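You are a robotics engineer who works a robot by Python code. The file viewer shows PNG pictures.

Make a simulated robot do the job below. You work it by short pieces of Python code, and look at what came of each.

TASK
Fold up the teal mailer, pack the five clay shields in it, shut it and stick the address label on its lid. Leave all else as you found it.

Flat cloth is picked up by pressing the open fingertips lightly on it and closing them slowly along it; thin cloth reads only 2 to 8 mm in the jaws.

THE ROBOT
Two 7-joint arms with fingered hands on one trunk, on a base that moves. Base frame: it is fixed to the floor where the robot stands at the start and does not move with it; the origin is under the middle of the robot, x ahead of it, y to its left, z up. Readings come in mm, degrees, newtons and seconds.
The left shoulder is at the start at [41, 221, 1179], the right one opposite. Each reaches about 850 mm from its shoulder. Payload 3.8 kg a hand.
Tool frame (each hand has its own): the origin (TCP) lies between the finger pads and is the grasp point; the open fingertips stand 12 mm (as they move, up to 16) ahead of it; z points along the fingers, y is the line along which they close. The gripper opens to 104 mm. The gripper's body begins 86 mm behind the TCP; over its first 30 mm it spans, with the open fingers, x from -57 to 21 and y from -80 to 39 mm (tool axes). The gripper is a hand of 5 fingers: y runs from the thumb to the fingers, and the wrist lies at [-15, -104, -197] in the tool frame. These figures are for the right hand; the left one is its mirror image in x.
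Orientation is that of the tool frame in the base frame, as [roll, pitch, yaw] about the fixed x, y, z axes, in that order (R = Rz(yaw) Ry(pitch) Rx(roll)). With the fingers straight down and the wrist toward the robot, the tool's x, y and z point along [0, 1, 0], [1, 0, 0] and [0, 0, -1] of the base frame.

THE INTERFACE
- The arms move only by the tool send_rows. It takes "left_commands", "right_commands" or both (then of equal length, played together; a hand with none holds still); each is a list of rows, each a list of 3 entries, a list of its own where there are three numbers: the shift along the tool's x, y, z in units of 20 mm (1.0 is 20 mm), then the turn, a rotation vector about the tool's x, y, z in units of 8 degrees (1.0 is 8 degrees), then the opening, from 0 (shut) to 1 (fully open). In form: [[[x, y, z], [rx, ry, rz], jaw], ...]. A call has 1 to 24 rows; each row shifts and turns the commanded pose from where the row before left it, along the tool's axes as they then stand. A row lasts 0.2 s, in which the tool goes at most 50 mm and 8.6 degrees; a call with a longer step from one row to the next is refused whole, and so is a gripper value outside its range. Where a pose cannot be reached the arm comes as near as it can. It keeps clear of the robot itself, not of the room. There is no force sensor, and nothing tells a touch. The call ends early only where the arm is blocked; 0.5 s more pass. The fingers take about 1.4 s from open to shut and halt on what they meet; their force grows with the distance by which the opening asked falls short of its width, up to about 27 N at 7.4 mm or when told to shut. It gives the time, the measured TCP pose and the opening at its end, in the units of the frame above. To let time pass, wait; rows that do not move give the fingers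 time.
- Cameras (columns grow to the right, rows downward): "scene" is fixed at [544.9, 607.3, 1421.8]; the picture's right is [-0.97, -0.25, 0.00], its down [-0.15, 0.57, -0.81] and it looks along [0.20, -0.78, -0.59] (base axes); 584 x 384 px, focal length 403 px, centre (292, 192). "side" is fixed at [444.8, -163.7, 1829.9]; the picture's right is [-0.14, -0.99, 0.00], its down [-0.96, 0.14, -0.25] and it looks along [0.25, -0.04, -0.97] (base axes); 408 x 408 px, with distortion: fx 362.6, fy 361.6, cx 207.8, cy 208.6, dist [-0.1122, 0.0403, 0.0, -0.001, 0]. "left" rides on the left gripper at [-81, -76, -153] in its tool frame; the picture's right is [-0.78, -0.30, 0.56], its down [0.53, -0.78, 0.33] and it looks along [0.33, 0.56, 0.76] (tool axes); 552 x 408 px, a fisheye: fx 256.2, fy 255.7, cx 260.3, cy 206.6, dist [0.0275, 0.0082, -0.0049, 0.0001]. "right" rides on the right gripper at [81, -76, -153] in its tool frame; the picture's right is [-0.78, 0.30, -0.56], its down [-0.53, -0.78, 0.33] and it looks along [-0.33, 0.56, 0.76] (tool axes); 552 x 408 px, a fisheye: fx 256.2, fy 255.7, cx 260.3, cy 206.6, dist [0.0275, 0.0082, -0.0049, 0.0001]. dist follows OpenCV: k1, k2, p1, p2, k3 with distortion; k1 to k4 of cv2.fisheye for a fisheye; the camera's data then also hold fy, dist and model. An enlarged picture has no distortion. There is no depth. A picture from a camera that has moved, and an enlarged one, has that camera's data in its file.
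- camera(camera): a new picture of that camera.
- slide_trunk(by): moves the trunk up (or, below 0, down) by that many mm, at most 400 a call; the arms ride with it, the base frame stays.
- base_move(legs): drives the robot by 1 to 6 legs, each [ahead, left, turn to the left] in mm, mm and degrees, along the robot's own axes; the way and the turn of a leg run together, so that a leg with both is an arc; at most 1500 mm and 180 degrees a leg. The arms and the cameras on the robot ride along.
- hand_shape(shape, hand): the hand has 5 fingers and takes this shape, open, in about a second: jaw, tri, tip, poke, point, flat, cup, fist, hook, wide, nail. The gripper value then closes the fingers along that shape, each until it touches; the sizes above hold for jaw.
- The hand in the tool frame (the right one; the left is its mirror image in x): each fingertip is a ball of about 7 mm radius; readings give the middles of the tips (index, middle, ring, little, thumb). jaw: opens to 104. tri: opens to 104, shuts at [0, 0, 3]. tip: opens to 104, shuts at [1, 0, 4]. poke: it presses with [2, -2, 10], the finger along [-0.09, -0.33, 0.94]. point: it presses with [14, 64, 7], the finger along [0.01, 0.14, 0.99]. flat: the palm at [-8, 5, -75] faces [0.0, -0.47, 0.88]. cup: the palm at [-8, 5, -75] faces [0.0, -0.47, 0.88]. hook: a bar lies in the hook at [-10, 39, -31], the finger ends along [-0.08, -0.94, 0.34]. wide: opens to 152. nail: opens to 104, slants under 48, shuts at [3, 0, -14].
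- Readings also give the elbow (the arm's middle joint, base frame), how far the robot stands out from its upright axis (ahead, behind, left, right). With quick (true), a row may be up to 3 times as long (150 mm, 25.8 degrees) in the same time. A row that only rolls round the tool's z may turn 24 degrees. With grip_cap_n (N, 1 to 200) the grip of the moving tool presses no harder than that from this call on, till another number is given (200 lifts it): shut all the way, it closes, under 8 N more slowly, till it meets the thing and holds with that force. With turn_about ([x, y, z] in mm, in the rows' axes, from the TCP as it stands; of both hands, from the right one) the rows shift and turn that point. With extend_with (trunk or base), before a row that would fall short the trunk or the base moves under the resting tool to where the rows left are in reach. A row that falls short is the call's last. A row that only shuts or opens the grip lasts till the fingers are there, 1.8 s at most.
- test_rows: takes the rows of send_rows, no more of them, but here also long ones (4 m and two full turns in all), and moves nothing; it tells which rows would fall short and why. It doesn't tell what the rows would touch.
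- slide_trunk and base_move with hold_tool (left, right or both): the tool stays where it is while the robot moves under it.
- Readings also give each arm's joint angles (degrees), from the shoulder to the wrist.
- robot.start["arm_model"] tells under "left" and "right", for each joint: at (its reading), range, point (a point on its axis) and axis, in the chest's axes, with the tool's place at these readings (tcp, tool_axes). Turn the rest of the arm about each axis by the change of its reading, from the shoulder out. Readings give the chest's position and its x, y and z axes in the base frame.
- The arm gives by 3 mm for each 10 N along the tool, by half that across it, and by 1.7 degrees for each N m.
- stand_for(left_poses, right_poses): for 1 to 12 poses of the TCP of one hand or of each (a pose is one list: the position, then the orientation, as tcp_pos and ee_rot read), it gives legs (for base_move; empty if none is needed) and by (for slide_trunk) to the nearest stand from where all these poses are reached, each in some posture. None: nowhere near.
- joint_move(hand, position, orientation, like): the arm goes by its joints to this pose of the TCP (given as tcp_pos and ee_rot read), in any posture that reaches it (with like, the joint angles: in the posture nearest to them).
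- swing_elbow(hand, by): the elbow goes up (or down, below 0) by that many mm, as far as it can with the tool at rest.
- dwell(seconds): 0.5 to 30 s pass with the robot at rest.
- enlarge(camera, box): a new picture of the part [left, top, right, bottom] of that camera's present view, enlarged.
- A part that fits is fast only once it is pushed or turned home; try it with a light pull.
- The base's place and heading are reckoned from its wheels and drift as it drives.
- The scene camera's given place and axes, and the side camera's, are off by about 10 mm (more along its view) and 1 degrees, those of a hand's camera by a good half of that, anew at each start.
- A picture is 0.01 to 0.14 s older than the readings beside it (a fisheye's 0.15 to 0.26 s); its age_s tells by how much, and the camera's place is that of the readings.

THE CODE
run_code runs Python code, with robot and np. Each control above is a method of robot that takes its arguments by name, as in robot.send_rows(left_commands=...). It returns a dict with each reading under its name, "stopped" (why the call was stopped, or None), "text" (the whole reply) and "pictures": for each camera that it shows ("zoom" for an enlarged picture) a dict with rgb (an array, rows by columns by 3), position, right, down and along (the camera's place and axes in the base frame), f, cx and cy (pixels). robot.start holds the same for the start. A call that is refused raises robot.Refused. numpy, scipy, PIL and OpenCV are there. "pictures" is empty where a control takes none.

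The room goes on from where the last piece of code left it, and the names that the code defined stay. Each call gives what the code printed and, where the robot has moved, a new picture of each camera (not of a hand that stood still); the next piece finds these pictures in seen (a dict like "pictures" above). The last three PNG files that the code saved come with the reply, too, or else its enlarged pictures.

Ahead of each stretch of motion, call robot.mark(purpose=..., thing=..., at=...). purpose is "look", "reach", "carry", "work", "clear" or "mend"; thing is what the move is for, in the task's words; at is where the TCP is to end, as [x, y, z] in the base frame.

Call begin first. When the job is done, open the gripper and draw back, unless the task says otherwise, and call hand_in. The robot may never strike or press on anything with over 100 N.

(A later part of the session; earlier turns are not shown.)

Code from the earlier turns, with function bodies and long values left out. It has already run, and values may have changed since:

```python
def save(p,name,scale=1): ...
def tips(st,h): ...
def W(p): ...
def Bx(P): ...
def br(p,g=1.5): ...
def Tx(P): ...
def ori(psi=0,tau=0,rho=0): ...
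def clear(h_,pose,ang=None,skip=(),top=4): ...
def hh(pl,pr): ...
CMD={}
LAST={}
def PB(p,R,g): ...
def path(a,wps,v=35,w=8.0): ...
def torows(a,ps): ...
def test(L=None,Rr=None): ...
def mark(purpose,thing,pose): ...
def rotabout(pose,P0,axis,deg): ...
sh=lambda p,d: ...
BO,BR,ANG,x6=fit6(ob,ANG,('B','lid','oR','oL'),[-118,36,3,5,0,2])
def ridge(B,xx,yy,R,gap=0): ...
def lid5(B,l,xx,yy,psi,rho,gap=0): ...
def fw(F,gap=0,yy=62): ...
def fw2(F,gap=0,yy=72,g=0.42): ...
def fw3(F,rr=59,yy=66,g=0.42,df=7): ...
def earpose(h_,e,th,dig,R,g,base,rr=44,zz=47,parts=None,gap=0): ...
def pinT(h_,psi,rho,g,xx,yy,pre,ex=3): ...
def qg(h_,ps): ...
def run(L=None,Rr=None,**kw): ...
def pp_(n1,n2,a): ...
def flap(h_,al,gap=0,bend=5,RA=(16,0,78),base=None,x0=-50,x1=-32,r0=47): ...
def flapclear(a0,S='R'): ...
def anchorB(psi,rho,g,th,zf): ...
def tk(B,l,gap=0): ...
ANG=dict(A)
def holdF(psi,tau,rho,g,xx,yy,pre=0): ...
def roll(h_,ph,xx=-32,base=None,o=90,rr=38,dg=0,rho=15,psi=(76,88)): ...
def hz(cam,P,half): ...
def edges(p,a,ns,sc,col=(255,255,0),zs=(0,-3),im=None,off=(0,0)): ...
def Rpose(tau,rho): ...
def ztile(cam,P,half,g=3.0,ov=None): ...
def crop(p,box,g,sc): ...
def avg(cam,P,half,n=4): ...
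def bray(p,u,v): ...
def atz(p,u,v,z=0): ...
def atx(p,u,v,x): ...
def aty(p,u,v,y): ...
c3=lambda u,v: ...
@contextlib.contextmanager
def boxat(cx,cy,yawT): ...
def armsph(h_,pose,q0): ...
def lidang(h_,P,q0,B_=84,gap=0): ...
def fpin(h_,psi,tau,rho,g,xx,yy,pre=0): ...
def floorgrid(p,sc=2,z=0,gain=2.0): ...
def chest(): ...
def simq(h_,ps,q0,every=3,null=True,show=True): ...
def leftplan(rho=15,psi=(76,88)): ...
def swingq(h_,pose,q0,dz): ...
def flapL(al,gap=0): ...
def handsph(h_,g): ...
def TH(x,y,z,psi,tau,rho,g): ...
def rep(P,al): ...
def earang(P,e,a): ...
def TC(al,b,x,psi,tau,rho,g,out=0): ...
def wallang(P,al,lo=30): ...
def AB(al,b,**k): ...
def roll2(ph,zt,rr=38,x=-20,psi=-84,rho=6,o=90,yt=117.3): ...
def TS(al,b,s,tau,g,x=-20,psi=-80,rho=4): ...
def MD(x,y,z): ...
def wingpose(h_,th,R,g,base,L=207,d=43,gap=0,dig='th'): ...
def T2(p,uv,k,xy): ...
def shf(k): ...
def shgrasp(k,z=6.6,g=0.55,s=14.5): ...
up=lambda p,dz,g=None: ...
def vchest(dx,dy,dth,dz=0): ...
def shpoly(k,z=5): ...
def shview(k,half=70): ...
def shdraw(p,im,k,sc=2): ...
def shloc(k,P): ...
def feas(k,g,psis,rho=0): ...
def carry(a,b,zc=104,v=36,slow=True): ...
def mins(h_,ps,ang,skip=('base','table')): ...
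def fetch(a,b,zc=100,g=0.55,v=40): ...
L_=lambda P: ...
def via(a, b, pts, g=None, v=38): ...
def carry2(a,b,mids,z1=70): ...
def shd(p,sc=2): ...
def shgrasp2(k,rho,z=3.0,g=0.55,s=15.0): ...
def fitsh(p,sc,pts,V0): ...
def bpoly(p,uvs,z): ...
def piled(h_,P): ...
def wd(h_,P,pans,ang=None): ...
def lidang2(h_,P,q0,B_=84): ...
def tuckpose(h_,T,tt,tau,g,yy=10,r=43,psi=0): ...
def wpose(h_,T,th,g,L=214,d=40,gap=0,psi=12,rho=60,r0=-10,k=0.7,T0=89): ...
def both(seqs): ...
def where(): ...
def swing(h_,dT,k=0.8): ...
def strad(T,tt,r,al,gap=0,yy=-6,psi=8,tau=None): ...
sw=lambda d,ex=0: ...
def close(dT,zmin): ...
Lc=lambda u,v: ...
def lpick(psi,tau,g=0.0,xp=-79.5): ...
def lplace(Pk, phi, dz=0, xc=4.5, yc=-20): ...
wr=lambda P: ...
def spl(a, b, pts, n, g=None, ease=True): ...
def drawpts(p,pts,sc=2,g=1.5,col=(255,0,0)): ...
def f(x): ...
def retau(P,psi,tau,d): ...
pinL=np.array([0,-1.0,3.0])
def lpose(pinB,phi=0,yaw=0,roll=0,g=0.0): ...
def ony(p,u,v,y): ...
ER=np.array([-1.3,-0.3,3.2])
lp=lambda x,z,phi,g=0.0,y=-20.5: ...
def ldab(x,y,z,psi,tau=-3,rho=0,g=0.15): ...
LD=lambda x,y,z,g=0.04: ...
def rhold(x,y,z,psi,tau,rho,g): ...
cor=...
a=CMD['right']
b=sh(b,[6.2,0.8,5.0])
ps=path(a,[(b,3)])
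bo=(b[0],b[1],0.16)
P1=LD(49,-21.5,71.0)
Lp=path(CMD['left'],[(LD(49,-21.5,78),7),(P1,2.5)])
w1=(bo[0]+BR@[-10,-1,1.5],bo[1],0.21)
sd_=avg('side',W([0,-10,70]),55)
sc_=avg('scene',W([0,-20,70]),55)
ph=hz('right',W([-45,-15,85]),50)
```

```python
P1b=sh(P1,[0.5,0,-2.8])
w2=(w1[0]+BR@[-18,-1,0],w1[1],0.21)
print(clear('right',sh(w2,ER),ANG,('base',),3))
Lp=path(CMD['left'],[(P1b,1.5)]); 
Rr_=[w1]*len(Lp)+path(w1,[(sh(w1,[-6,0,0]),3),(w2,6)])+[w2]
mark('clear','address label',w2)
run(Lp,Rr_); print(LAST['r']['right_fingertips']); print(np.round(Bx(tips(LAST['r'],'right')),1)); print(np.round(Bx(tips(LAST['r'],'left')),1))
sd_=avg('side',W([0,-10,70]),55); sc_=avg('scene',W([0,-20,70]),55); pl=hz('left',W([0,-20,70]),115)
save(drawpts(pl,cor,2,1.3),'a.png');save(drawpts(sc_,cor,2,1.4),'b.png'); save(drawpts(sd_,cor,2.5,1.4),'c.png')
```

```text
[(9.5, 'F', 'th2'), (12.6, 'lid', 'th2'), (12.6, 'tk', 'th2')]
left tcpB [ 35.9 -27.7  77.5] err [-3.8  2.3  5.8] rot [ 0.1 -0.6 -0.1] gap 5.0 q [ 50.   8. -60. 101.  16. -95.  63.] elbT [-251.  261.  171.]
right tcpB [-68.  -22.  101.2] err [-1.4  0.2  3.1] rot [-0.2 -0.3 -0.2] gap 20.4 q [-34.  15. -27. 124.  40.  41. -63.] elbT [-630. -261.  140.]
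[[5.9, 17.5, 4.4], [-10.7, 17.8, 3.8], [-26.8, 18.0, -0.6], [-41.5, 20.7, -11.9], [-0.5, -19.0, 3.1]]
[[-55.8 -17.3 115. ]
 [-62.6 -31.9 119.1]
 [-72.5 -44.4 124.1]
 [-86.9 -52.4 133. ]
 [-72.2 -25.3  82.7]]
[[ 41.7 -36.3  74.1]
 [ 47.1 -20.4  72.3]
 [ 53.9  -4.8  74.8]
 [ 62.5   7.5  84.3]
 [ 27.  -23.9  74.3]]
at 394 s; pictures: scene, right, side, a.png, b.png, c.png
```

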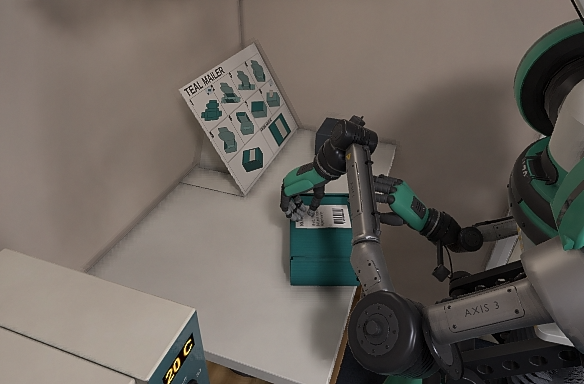

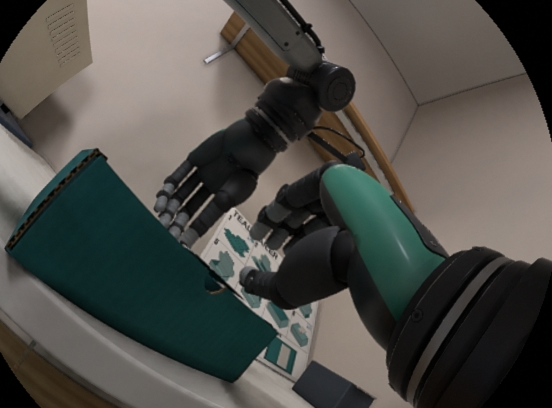

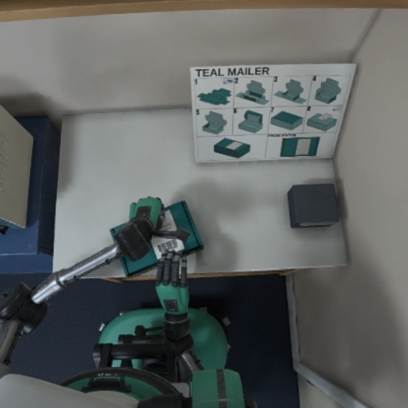

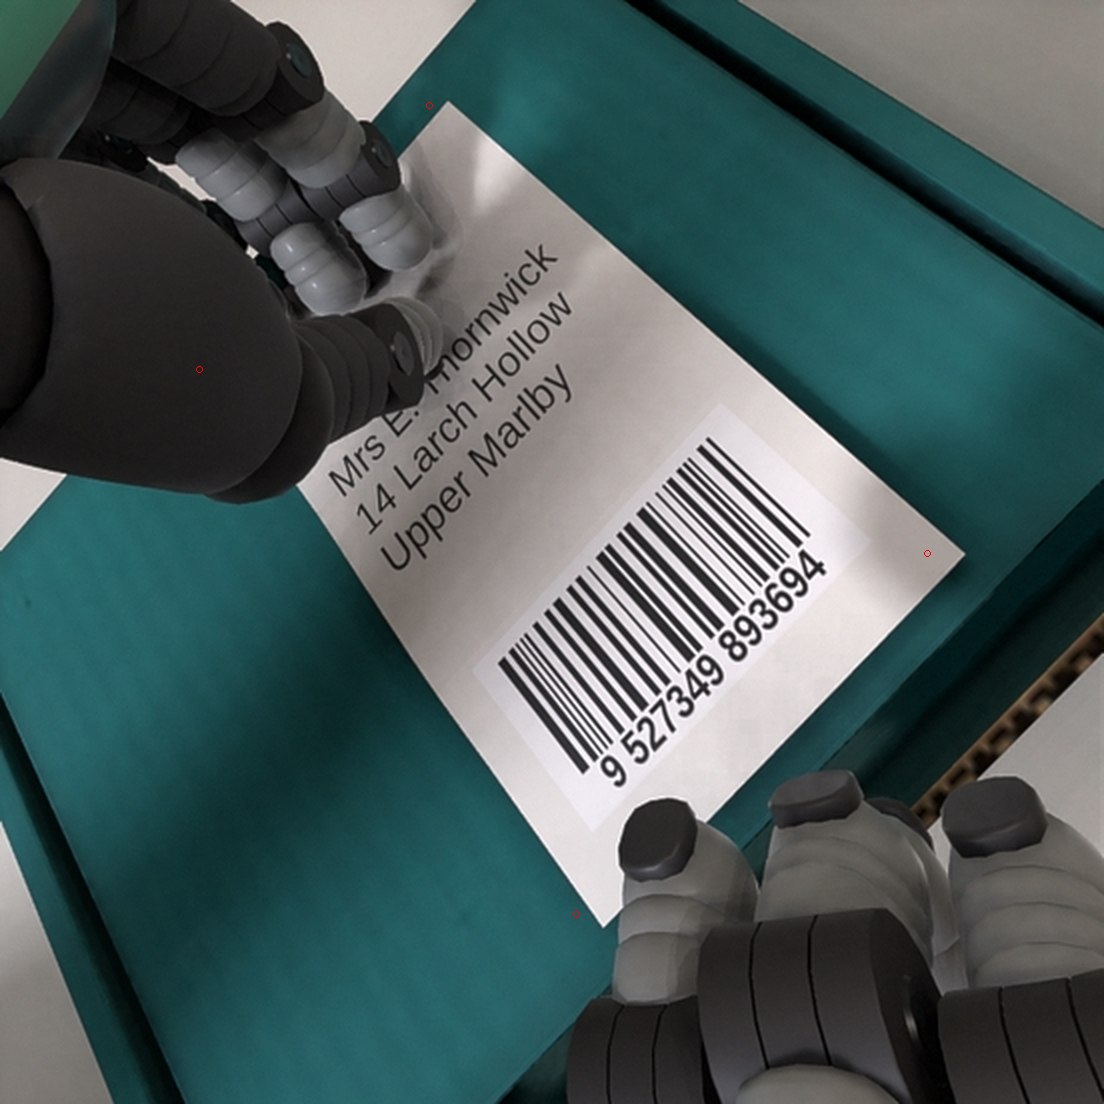

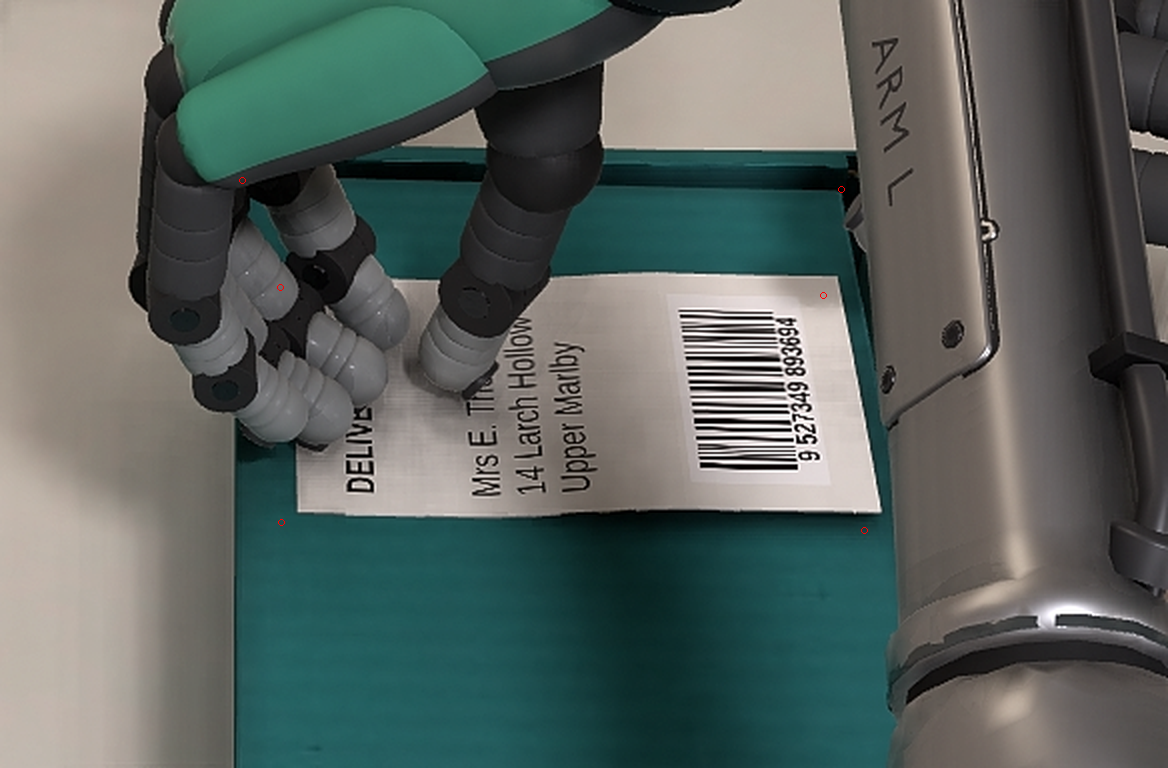

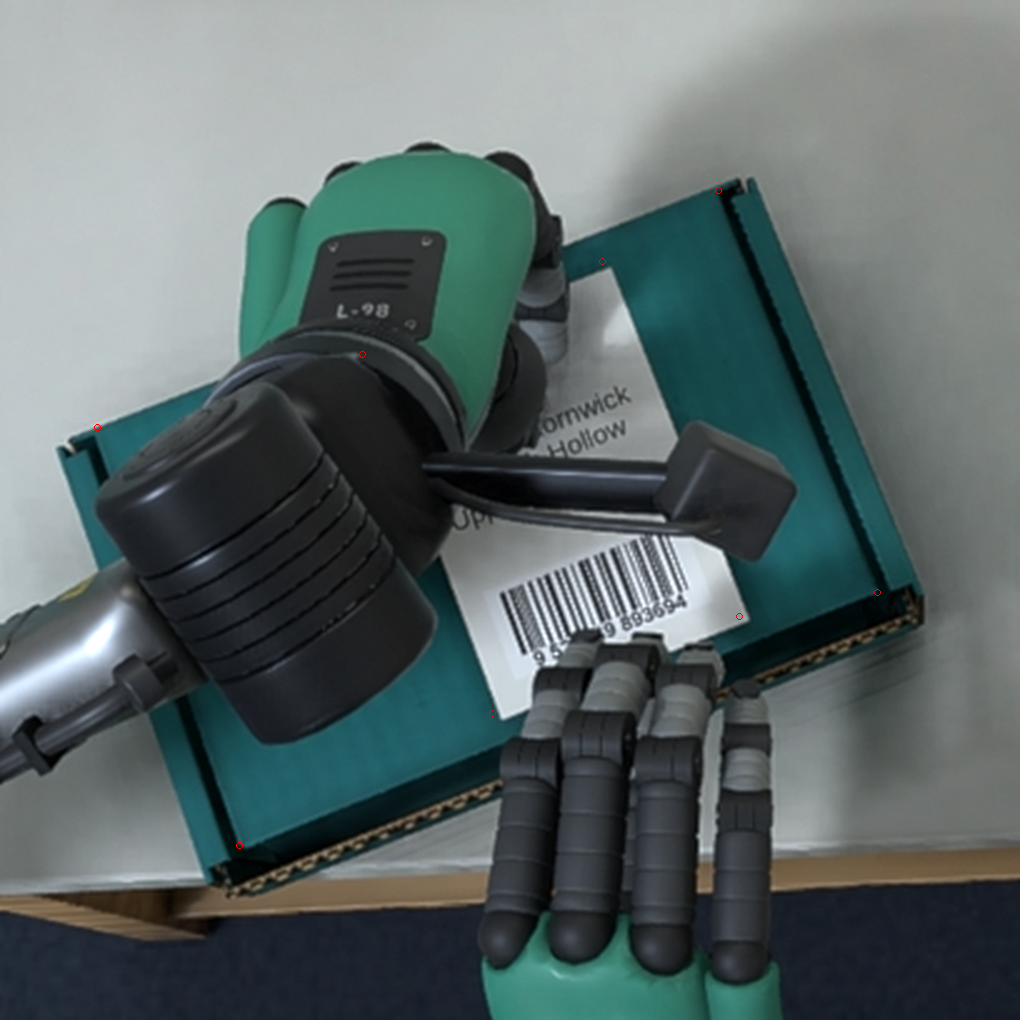

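```python
def dab(a,x,y,z,zh=81):
    u1=up(a,0); u1=(W([*Bx(a[0])[:2],Bx(LD(0,0,zh)[0])[2]]),a[1],a[2])
    P=LD(x,y,z); top=LD(x,y,zh)
    ps=path(a,[(u1,7),(top,20),(LD(x,y,z+6),7),(P,3)])
    return ps+[P,P]
d1=dab(CMD['left'],11,-23.4,68.0); d2=dab(d1[-1],-27,-23.4,67.0)
Rc=(W([-140,-95,135]),CMD['right'][1],0.21)
Rr_=spl(CMD['right'],Rc,[(Tx(W([-100,-45,115])),0.5)],7)
print(min(hh(l,Rr_[min(i,len(Rr_)-1)]) for i,l in enumerate(d1+d2)),mins('right',Rr_,ANG)[:2]); test(None,Rr_)
mark('work','address label',d1[-1])
run(d1,Rr_); print(np.round(Bx(tips(LAST['r'],'left')),1))
s1=avg('scene',W([0,-20,70]),45); save(drawpts(s1,cor,2,1.4),'a.png')
mark('work','address label',d2[-1])
run(d2,None); print(np.round(Bx(tips(LAST['r'],'left')),1))
sc_=avg('scene',W([0,-20,70]),45); pl=hz('left',W([0,-20,70]),115)
save(drawpts(sc_,cor,2,1.4),'b.png'); save(drawpts(pl,cor,2,1.3),'c.png')
```

```text
(39.5, 'cam', 'md0') [((12.6, 'F', 'th2'), 0), ((23.9, 'F', 'th2'), 1)]
right 7 every row is in reach
right fingertips at the last pose, as now bent (base frame): [[526.0, -175.0, 955.0], [524.0, -192.0, 960.0], [518.0, -206.0, 964.0], [505.0, -217.0, 974.0], [513.0, -187.0, 923.0]]
left tcpB [ -0.7 -30.7  76.2] err [-2.   1.1  4.7] rot [-0.2 -0.6 -0.4] gap 4.0 q [ 47.   7. -62. 105.  13. -98.  66.] elbT [-261.  252.  165.]
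right tcpB [-139.   -95.4  136.1] err [ 1.  -0.4  1.1] rot [-0.1 -0.4  0. ] gap 20.4 q [-53.  30. -12. 137.  45.  46. -55.] elbT [-668. -339.  218.]
[[  5.8 -39.6  71.8]
 [ 10.7 -23.5  71.9]
 [ 17.3  -7.9  73.4]
 [ 26.    4.4  82.8]
 [ -9.7 -26.9  73. ]]
left tcpB [-40.5 -29.7  74.7] err [-3.7  2.1  4.2] rot [-0.1 -0.5 -0.4] gap 4.9 q [  45.    6.  -66.  109.   11. -102.   70.] elbT [-265.  247.  157.]
right tcpB [-138.8  -95.2  136.1] err [ 1.2 -0.2  1.1] rot [-0.1 -0.4  0. ] gap 20.4 q [-53.  30. -12. 137.  45.  46. -55.] elbT [-668. -338.  219.]
[[-33.9 -38.5  70.3]
 [-29.1 -22.4  70.4]
 [-22.4  -6.9  71.9]
 [-13.7   5.4  81.4]
 [-49.4 -25.9  71.5]]
at 399 s; pictures: scene, right, left, side, a.png, b.png, c.png
```

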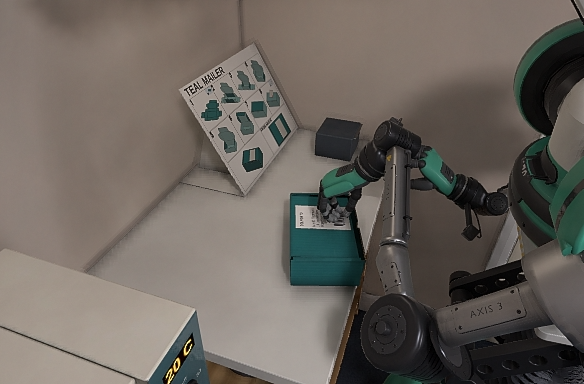

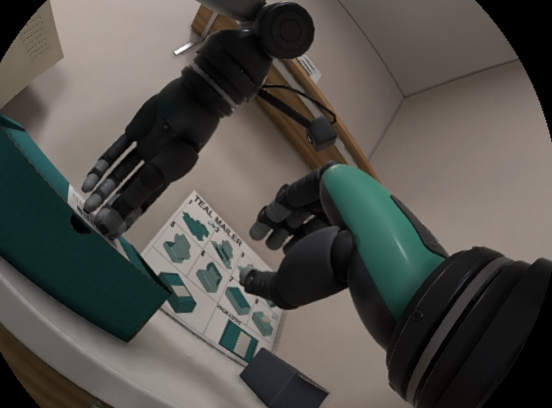

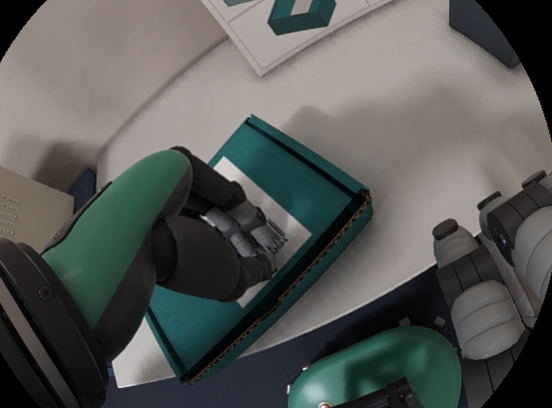

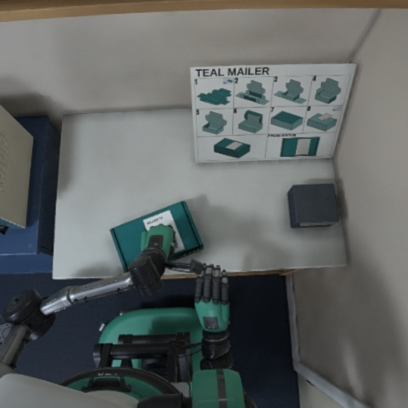

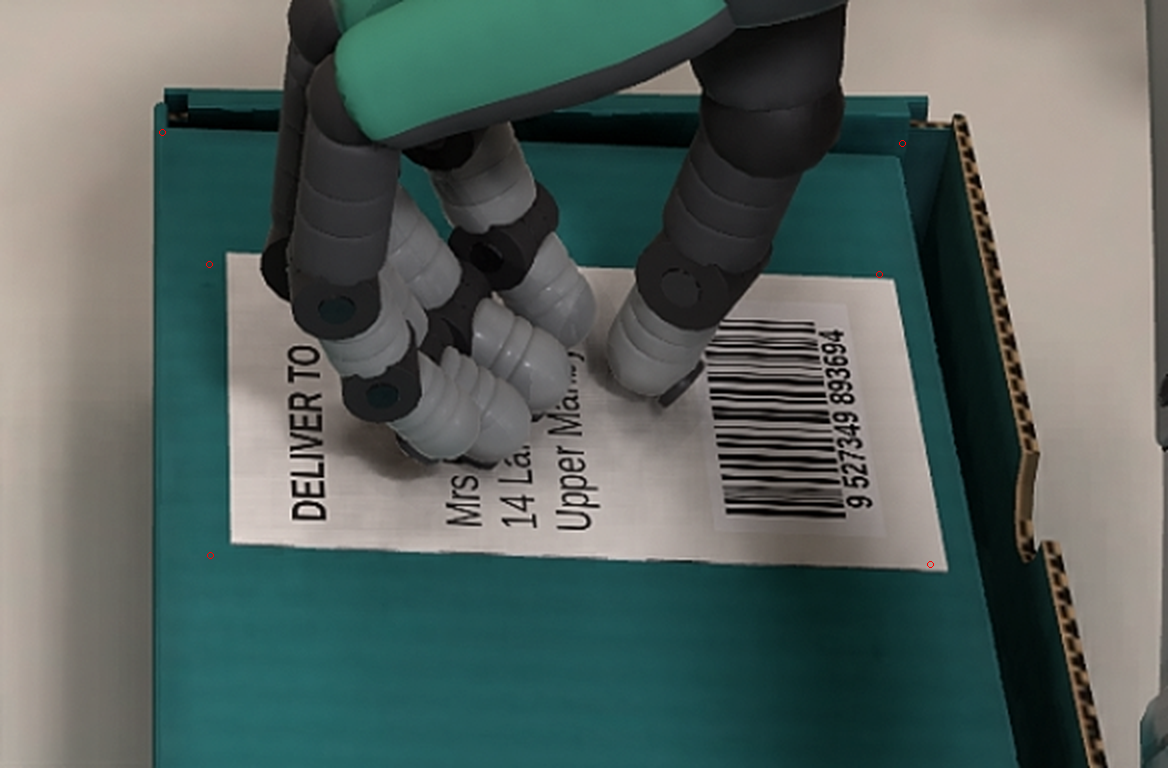

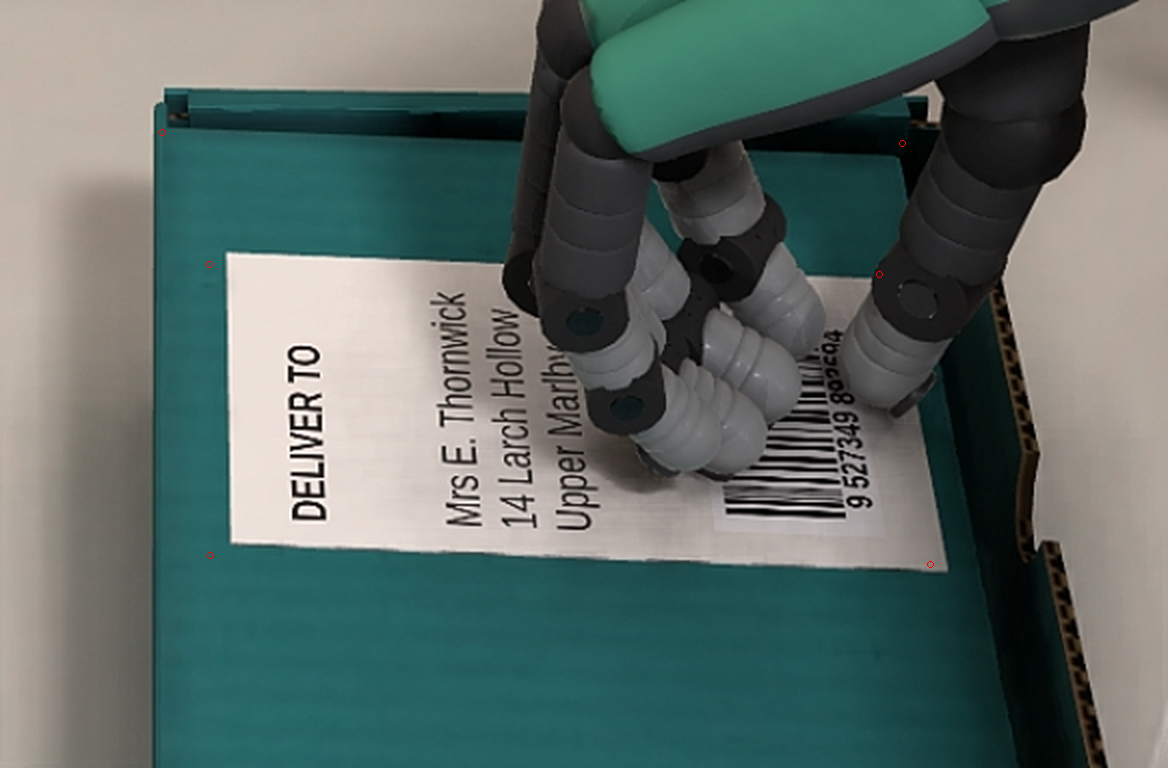

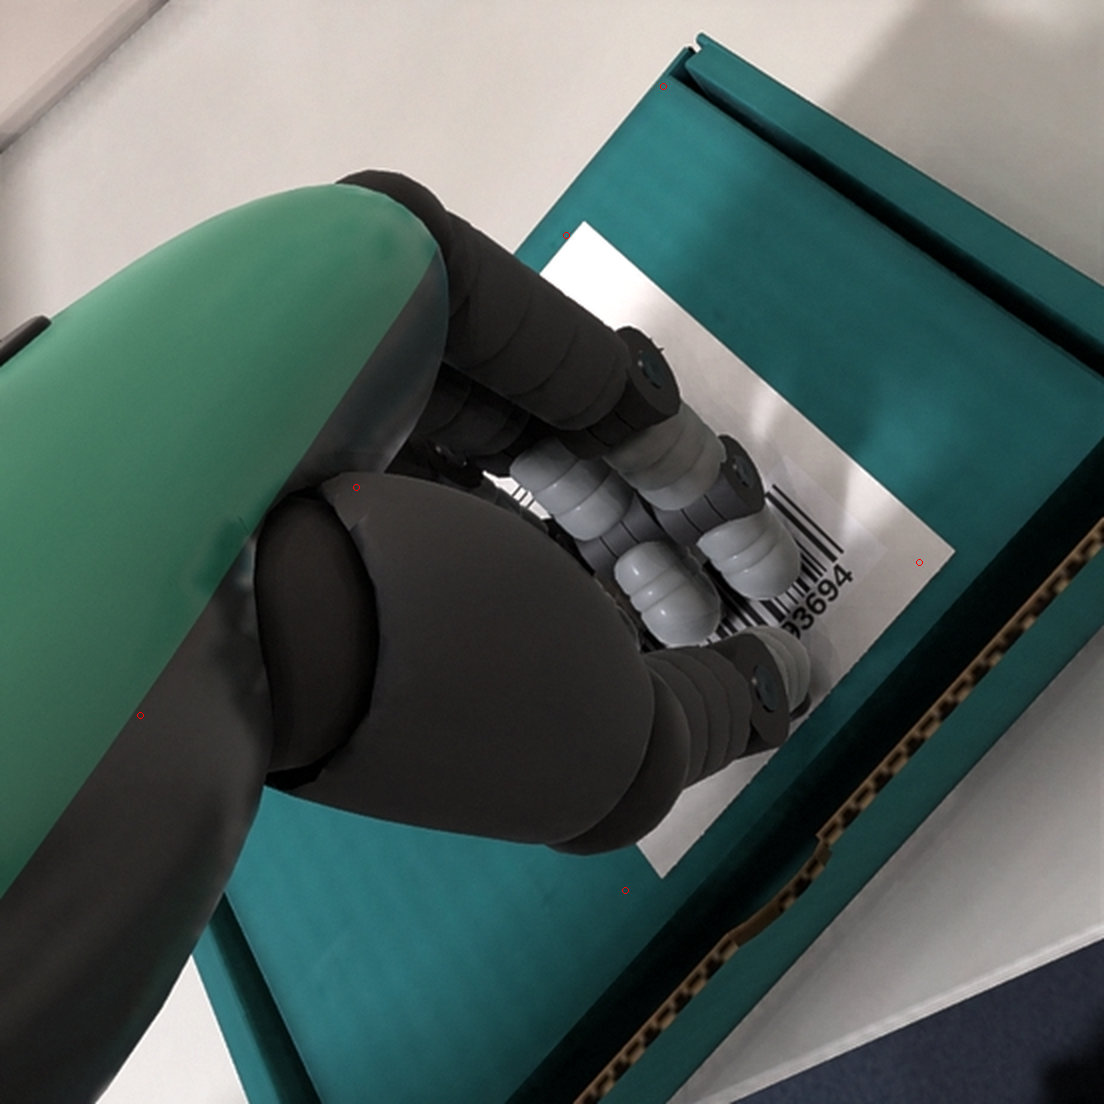

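```python
s0=avg('scene',W([0,-20,66]),50)
a=CMD['left']; t1=sh(a,[8,0,1.0])
mark('work','address label',t1)
run(path(a,[(t1,2.7)])+[t1],None); print(np.round(Bx(tips(LAST['r'],'left')),1))
s1=avg('scene',W([0,-20,66]),50)
save(drawpts(s0,cor,2,1.5),'a.png'); save(drawpts(s1,cor,2,1.5),'b.png')
```

```text
left tcpB [-32.2 -28.9  76.5] err [-3.5  2.9  5. ] rot [ 0.  -0.2 -0.3] gap 4.1 q [  46.    6.  -65.  108.   12. -101.   69.] elbT [-263.  249.  158.]
right tcpB [-139.2  -95.   136.4] err [ 0.8 -0.   1.4] rot [-0.2 -0.3 -0.1] gap 20.4 q [-53.  30. -12. 137.  45.  46. -55.] elbT [-671. -338.  221.]
[[-25.7 -37.8  72. ]
 [-21.5 -21.5  72.3]
 [-14.2  -6.1  73.7]
 [ -5.5   6.2  83.1]
 [-41.2 -25.2  73.4]]
at 400 s; pictures: scene, left, side, a.png, b.png
```

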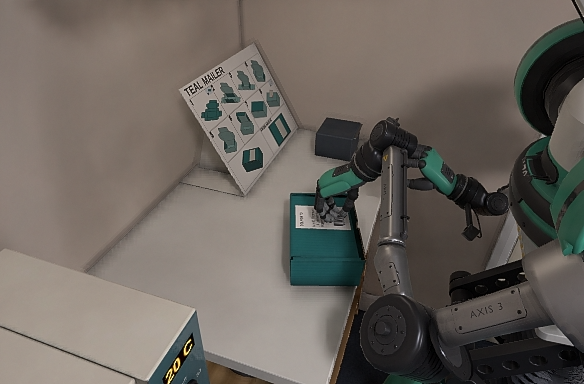

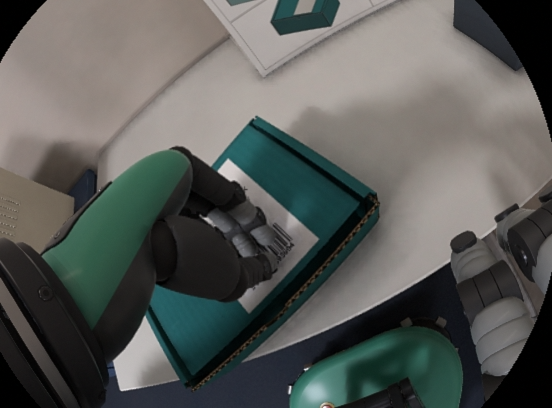

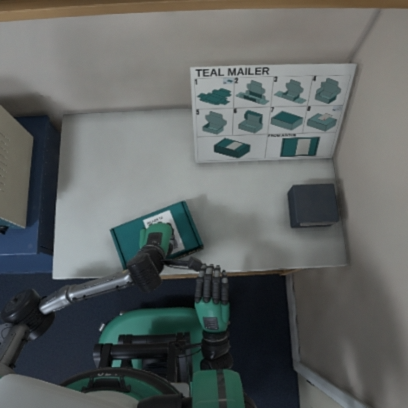

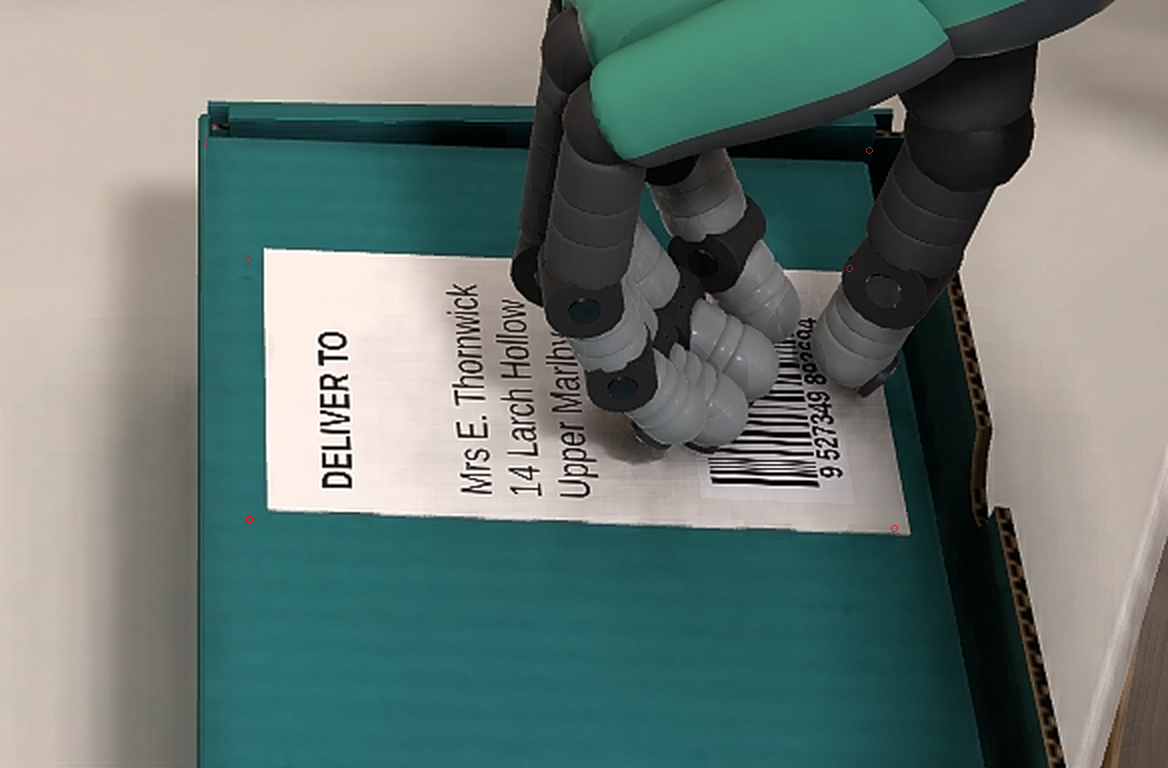

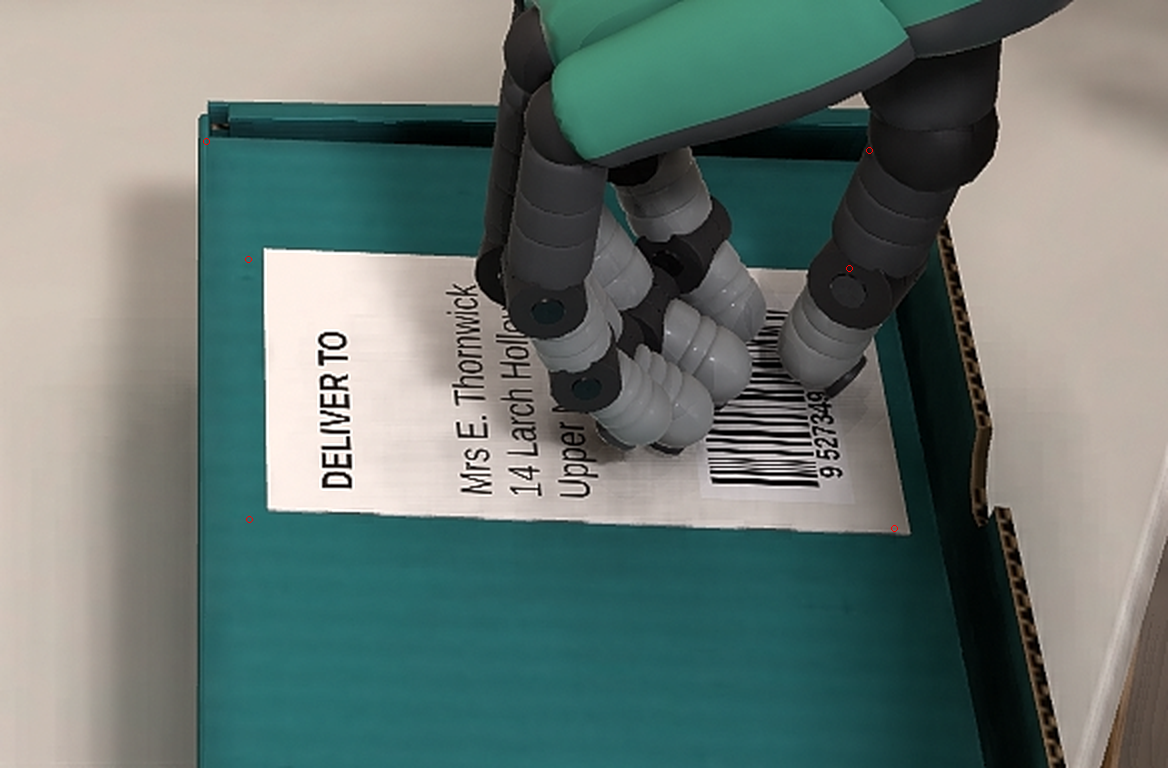

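```python
zs=lambda x:67.2+(x+30)/80*1.5
a=CMD['left']
st1=path(a,[(LD(-27,-37.5,zs(-27)),7)])+path(LD(-27,-37.5,zs(-27)),[(LD(-15,-37.5,zs(-15)),6),(LD(45,-37.5,zs(45)),12),(LD(52,-37.5,zs(52)),7)])
mark('work','address label',st1[-1])
run(st1,None); print(np.round(Bx(tips(LAST['r'],'left')),1))
s1=avg('scene',W([0,-20,66]),50)
save(drawpts(s1,cor,2,1.5),'b.png')
```

```text
left tcpB [ 38.2 -44.2  78.6] err [-4.1  1.7  6.3] rot [-0.  -0.3 -0.3] gap 4.7 q [ 51.   6. -60.  97.  16. -94.  63.] elbT [-246.  247.  178.]
right tcpB [-140.3  -94.5  136.5] err [-0.3  0.5  1.5] rot [-0.2 -0.3 -0.1] gap 20.4 q [-53.  30. -12. 137.  45.  46. -55.] elbT [-671. -340.  220.]
[[ 44.7 -53.   74.1]
 [ 50.8 -37.3  74.1]
 [ 56.2 -21.4  75.8]
 [ 64.9  -9.1  85.2]
 [ 29.2 -40.4  75.4]]
at 403 s; pictures: scene, left, side, b.png
```

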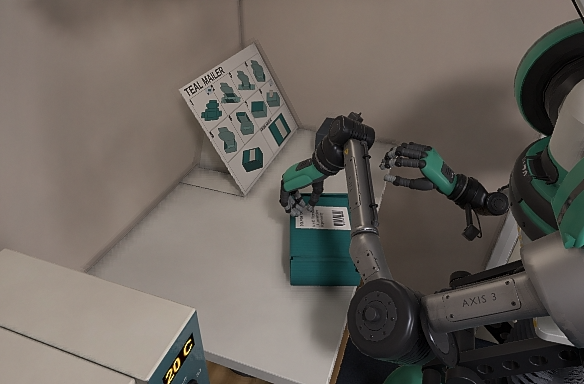

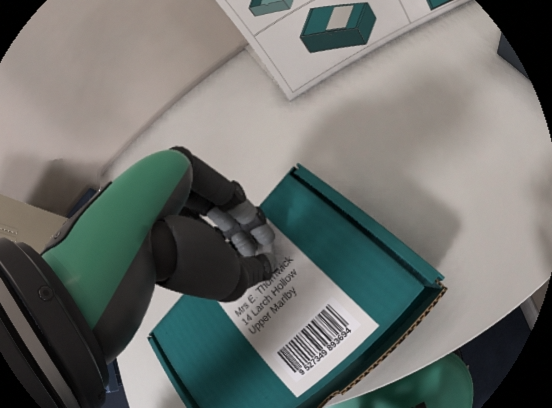

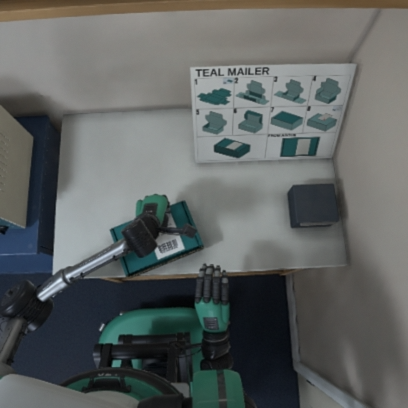

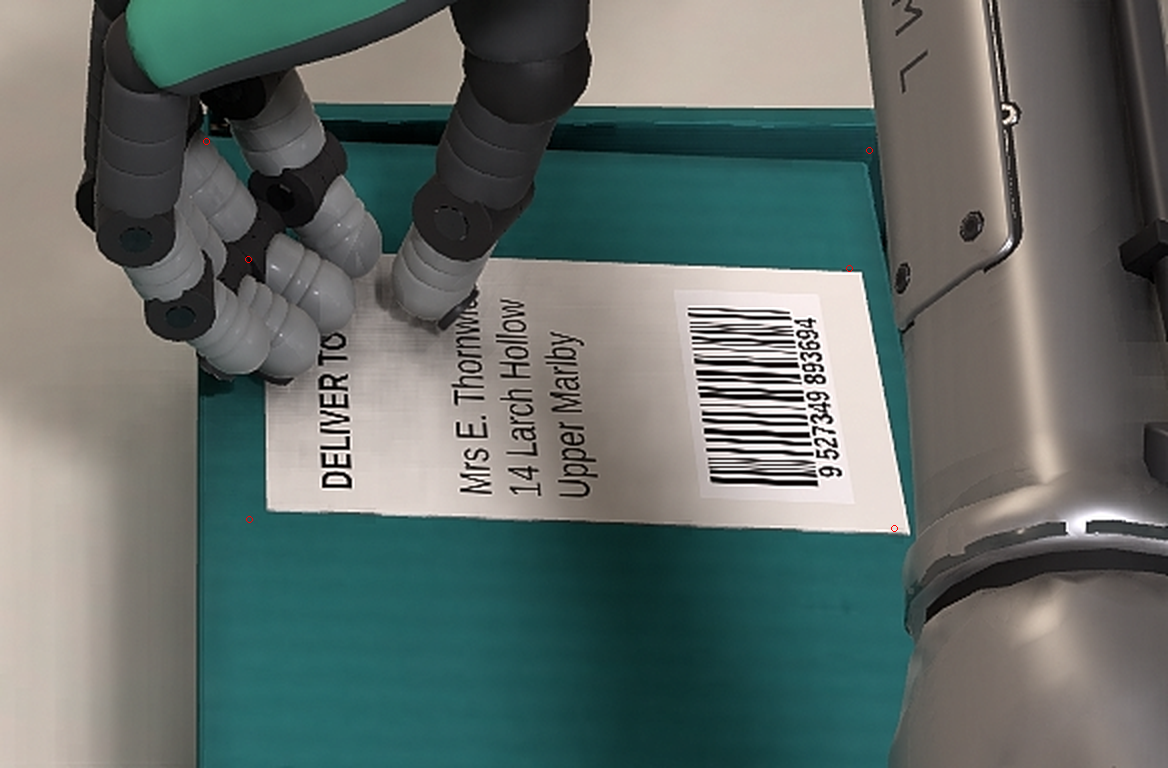

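```python
a=CMD['left']
n0=LD(-29,2.5,zs(-29))
st2=path(a,[(LD(50,-35,80),7),(LD(-26,1,80),28),(LD(-29,2.5,73),7),(n0,3),(LD(-17,2.5,zs(-17)),6),(LD(43,2.5,zs(43)),12),(LD(50,2.5,zs(50)),7)])
mark('work','address label',st2[-1])
run(st2,None); print(np.round(Bx(tips(LAST['r'],'left')),1))
s1=avg('scene',W([0,-20,66]),50); save(drawpts(s1,cor,2,1.5),'b.png')
a=CMD['left']; u1=sh(a,[0,0,14])
Lf=PB([-10,175,205],ori(-35,15,10),1.0)
Lp=path(a,[(u1,7)])+spl(u1,Lf,[(Tx(W([28,50,150])),0.3)],10)
Lp=[(p[0],p[1],g) for p,g in zip(Lp,np.r_[0.04,0.04,0.04,np.linspace(0.15,1,9)])]
Rf=(W([-135,-165,160]),CMD['right'][1],1.0)
Rr_=[CMD['right']]*3+path(CMD['right'],[(Rf,10)])
print(mins('left',Lp[2:],ANG),clear('left',Lf,ANG,(),3)); print(mins('right',Rr_,ANG,('base',)),clear('right',Rf,ANG,(),3))
test(Lp,Rr_); simq('left',Lp,LAST['r']['left_joint angles'],every=4); simq('right',Rr_,LAST['r']['right_joint angles'],every=4);
```

```text
left tcpB [35.4 -3.4 78.1] err [-4.8  2.5  5.9] rot [-0.  -0.3 -0.3] gap 4.7 q [ 48.  13. -59. 106.  17. -96.  63.] elbT [-258.  283.  171.]
right tcpB [-140.3  -94.3  136.5] err [-0.3  0.7  1.5] rot [-0.2 -0.3 -0.1] gap 20.4 q [-53.  30. -12. 137.  45.  46. -55.] elbT [-671. -340.  220.]
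[[ 42.6 -13.1  74.3]
 [ 46.3   4.1  73. ]
 [ 53.4  19.4  75.3]
 [ 62.1  31.7  84.7]
 [ 26.5   0.3  74.9]]
[((22.7, 'lid', 'md2'), 0), ((40.6, 'lid', 'md2'), 1), ((59.5, 'lid', 'md2'), 2), ((77.2, 'lid', 'th2'), 3)] [(143.3, 'oL', 'ix2'), (143.3, 'sL', 'ix2'), (144.4, 'iL', 'ix2')]
[((78.6, 'F', 'th2'), 0), ((78.6, 'F', 'th2'), 1), ((78.6, 'F', 'th2'), 2), ((78.7, 'F', 'th2'), 3)] [(100.1, 'table', 'th2'), (101.5, 'F', 'th2'), (102.6, 'eFR', 'th2')]
left 12 left hand would fall short: row 10, 11, 12 (row 10: joint 4 at its end (1 is at the shoulder); short by 17.0 mm and 2.0 degrees; the last pose is in reach with the trunk moved by 150.0 mm; with extend_with the robot looks for a place from which the rows are in reach)
left fingertips at the last pose, as now bent (base frame): [[583.0, 104.0, 1008.0], [587.0, 120.0, 1011.0], [593.0, 135.0, 1018.0], [597.0, 146.0, 1032.0], [567.0, 117.0, 1005.0]]
right 11 every row is in reach
right fingertips at the last pose, as now bent (base frame): [[548.0, -242.0, 980.0], [545.0, -258.0, 985.0], [539.0, -273.0, 990.0], [527.0, -284.0, 999.0], [534.0, -253.0, 948.0]]
0 [40. -6. 79.] [ 52.  14. -62. 104.  21. -94.  66.] dq 4 e 0 elb [-246.  289.  185.]
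4 [ 31.  37. 137.] [ 72.  27. -75. 118.  36. -94.  77.] dq 6 e 0 elb [-212.  351.  271.]
8 [  8. 119. 188.] [ 91.  45. -88. 141.  41. -91.  81.] dq 6 e 0 elb [-237.  428.  358.]
9 [  1. 140. 195.] [ 93.  50. -89. 143.  39. -90.  81.] dq 5 e 23 elb [-252.  446.  366.]
10 [ -5. 159. 201.] [ 94.  55. -90. 143.  37. -89.  78.] dq 6 e 61 elb [-273.  466.  369.]
11 [-10. 175. 205.] [ 93.  62. -90. 143.  35. -88.  76.] dq 7 e 98 elb [-300.  486.  368.]
0 [-140.  -95.  135.] [-51.  33. -13. 137.  49.  48. -58.] dq 4 e 0 elb [-660. -353.  219.]
4 [-139. -113.  141.] [-46.  54. -18. 138.  68.  62. -67.] dq 6 e 0 elb [-592. -429.  244.]
8 [-136. -148.  154.] [-32.  79. -32. 139.  85.  82. -67.] dq 5 e 0 elb [-491. -483.  306.]
10 [-135. -165.  160.] [-23.  87. -40. 139.  89.  87. -64.] dq 4 e 0 elb [-465. -489.  333.]
at 408 s; pictures: scene, left, side, b.png
```

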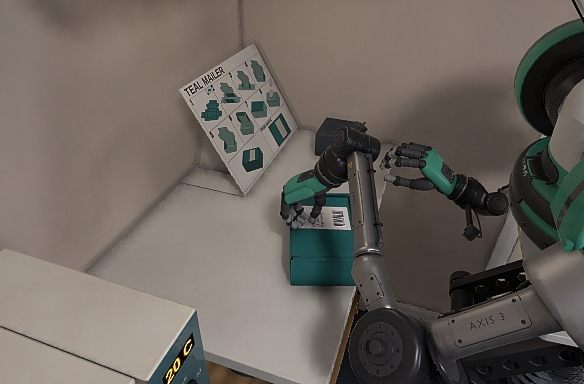

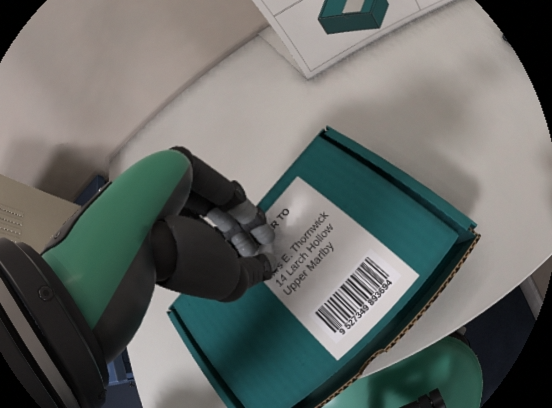

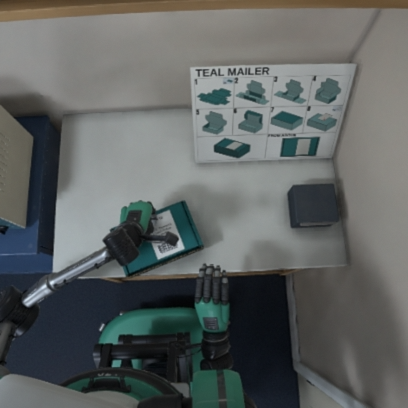

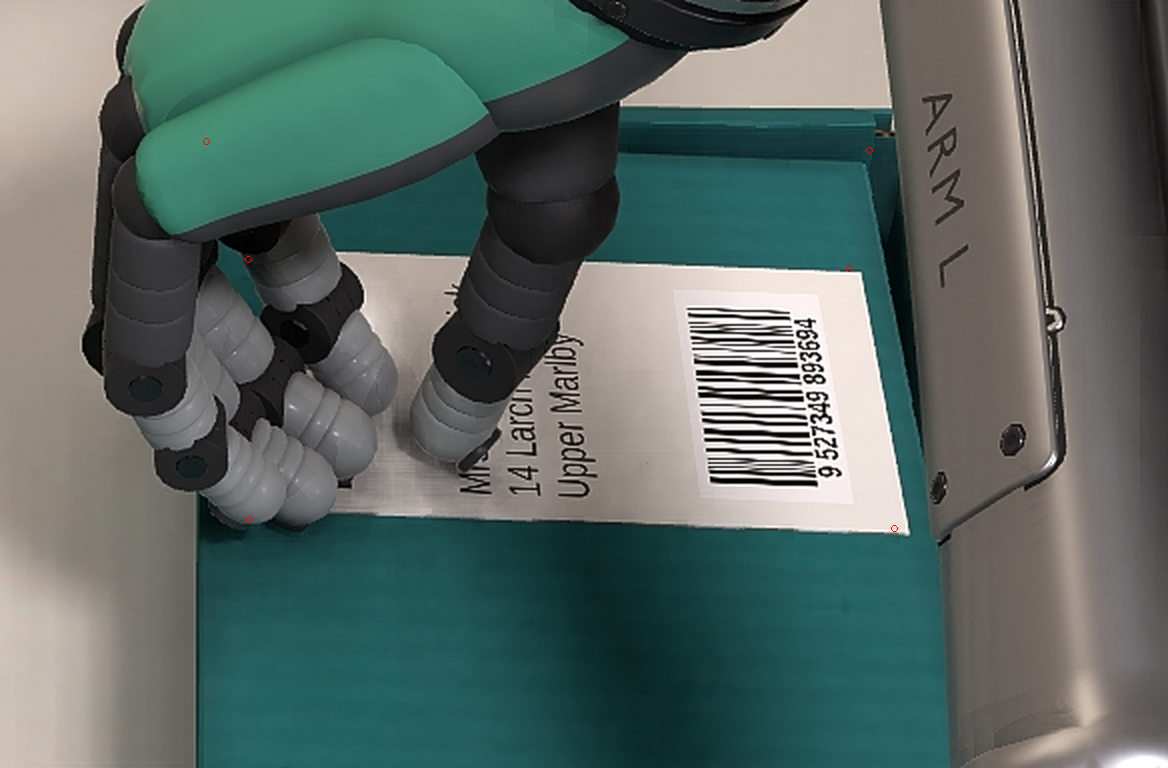

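```python
a=CMD['left']; u1=sh(a,[0,0,14])
Lf=PB([50,145,175],ori(-25,0,0),1.0)
Lp=path(a,[(u1,7)])+spl(u1,Lf,[(Tx(W([44,40,140])),0.3)],9)
Lp=[(p[0],p[1],g) for p,g in zip(Lp,np.r_[0.04,0.04,0.04,np.linspace(0.15,1,8)])]
Rf=(W([-130,-145,152]),CMD['right'][1],1.0)
Rr_=[CMD['right']]*3+path(CMD['right'],[(Rf,7)])
print(clear('left',Lf,ANG,(),3),clear('right',Rf,ANG,(),3), min(hh(l,Rr_[min(i,len(Rr_)-1)]) for i,l in enumerate(Lp)))
t=robot.test_rows(left_commands=torows(CMD['left'],Lp))['text']; t2=robot.test_rows(right_commands=torows(CMD['right'],Rr_))['text']; print(t[:200],t2[:200])
if 'every row' in t and 'every row' in t2:
    mark('clear','teal mailer',Lf)
    run(Lp+[Lp[-1]],Rr_)
    sc_=avg('scene',W([0,0,50]),75); sd_=avg('side',W([0,0,60]),55); ph=hz('right',W([-20,-10,45]),110)
    save(br(sc_,1.6),'a.png',2); save(br(sd_,1.6),'b.png',2.5); save(br(ph,2.0),'c.png',2)
```

```text
[(102.0, 'oL', 'ix2'), (103.4, 'sL', 'ix2'), (103.6, 'B', 'ix2')] [(84.1, 'F', 'th2'), (85.2, 'eFR', 'th2'), (87.4, 'oR', 'th2')] (99.7, 'cam', 'ix1')
every row is in reach
left fingertips at the last pose, as now bent (base frame): [[649.0, 90.0, 976.0], [651.0, 107.0, 977.0], [655.0, 124.0, 980.0], [661.0, 137.0, 992.0], [631.0, 100.0, 977.0]] every row is in reach
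right fingertips at the last pose, as now bent (base frame): [[548.0, -222.0, 972.0], [546.0, -238.0, 977.0], [540.0, -252.0, 982.0], [527.0, -264.0, 991.0], [535.0, -233.0, 940.
left tcpB [ 46.2 147.  176.8] err [-3.8  2.   1.8] rot [-0.   0.1  0.1] gap 96.7 q [  46.   36.  -42.  134.   31. -106.   53.] elbT [-287.  396.  198.]
right tcpB [-129.7 -146.   152.3] err [ 0.3 -1.   0.3] rot [-0.2 -0.3  0. ] gap 101.6 q [-53.  33.  -1. 139.  52.  42. -51.] elbT [-660. -355.  224.]
at 414 s; pictures: scene, right, left, side, a.png, b.png, c.png
```

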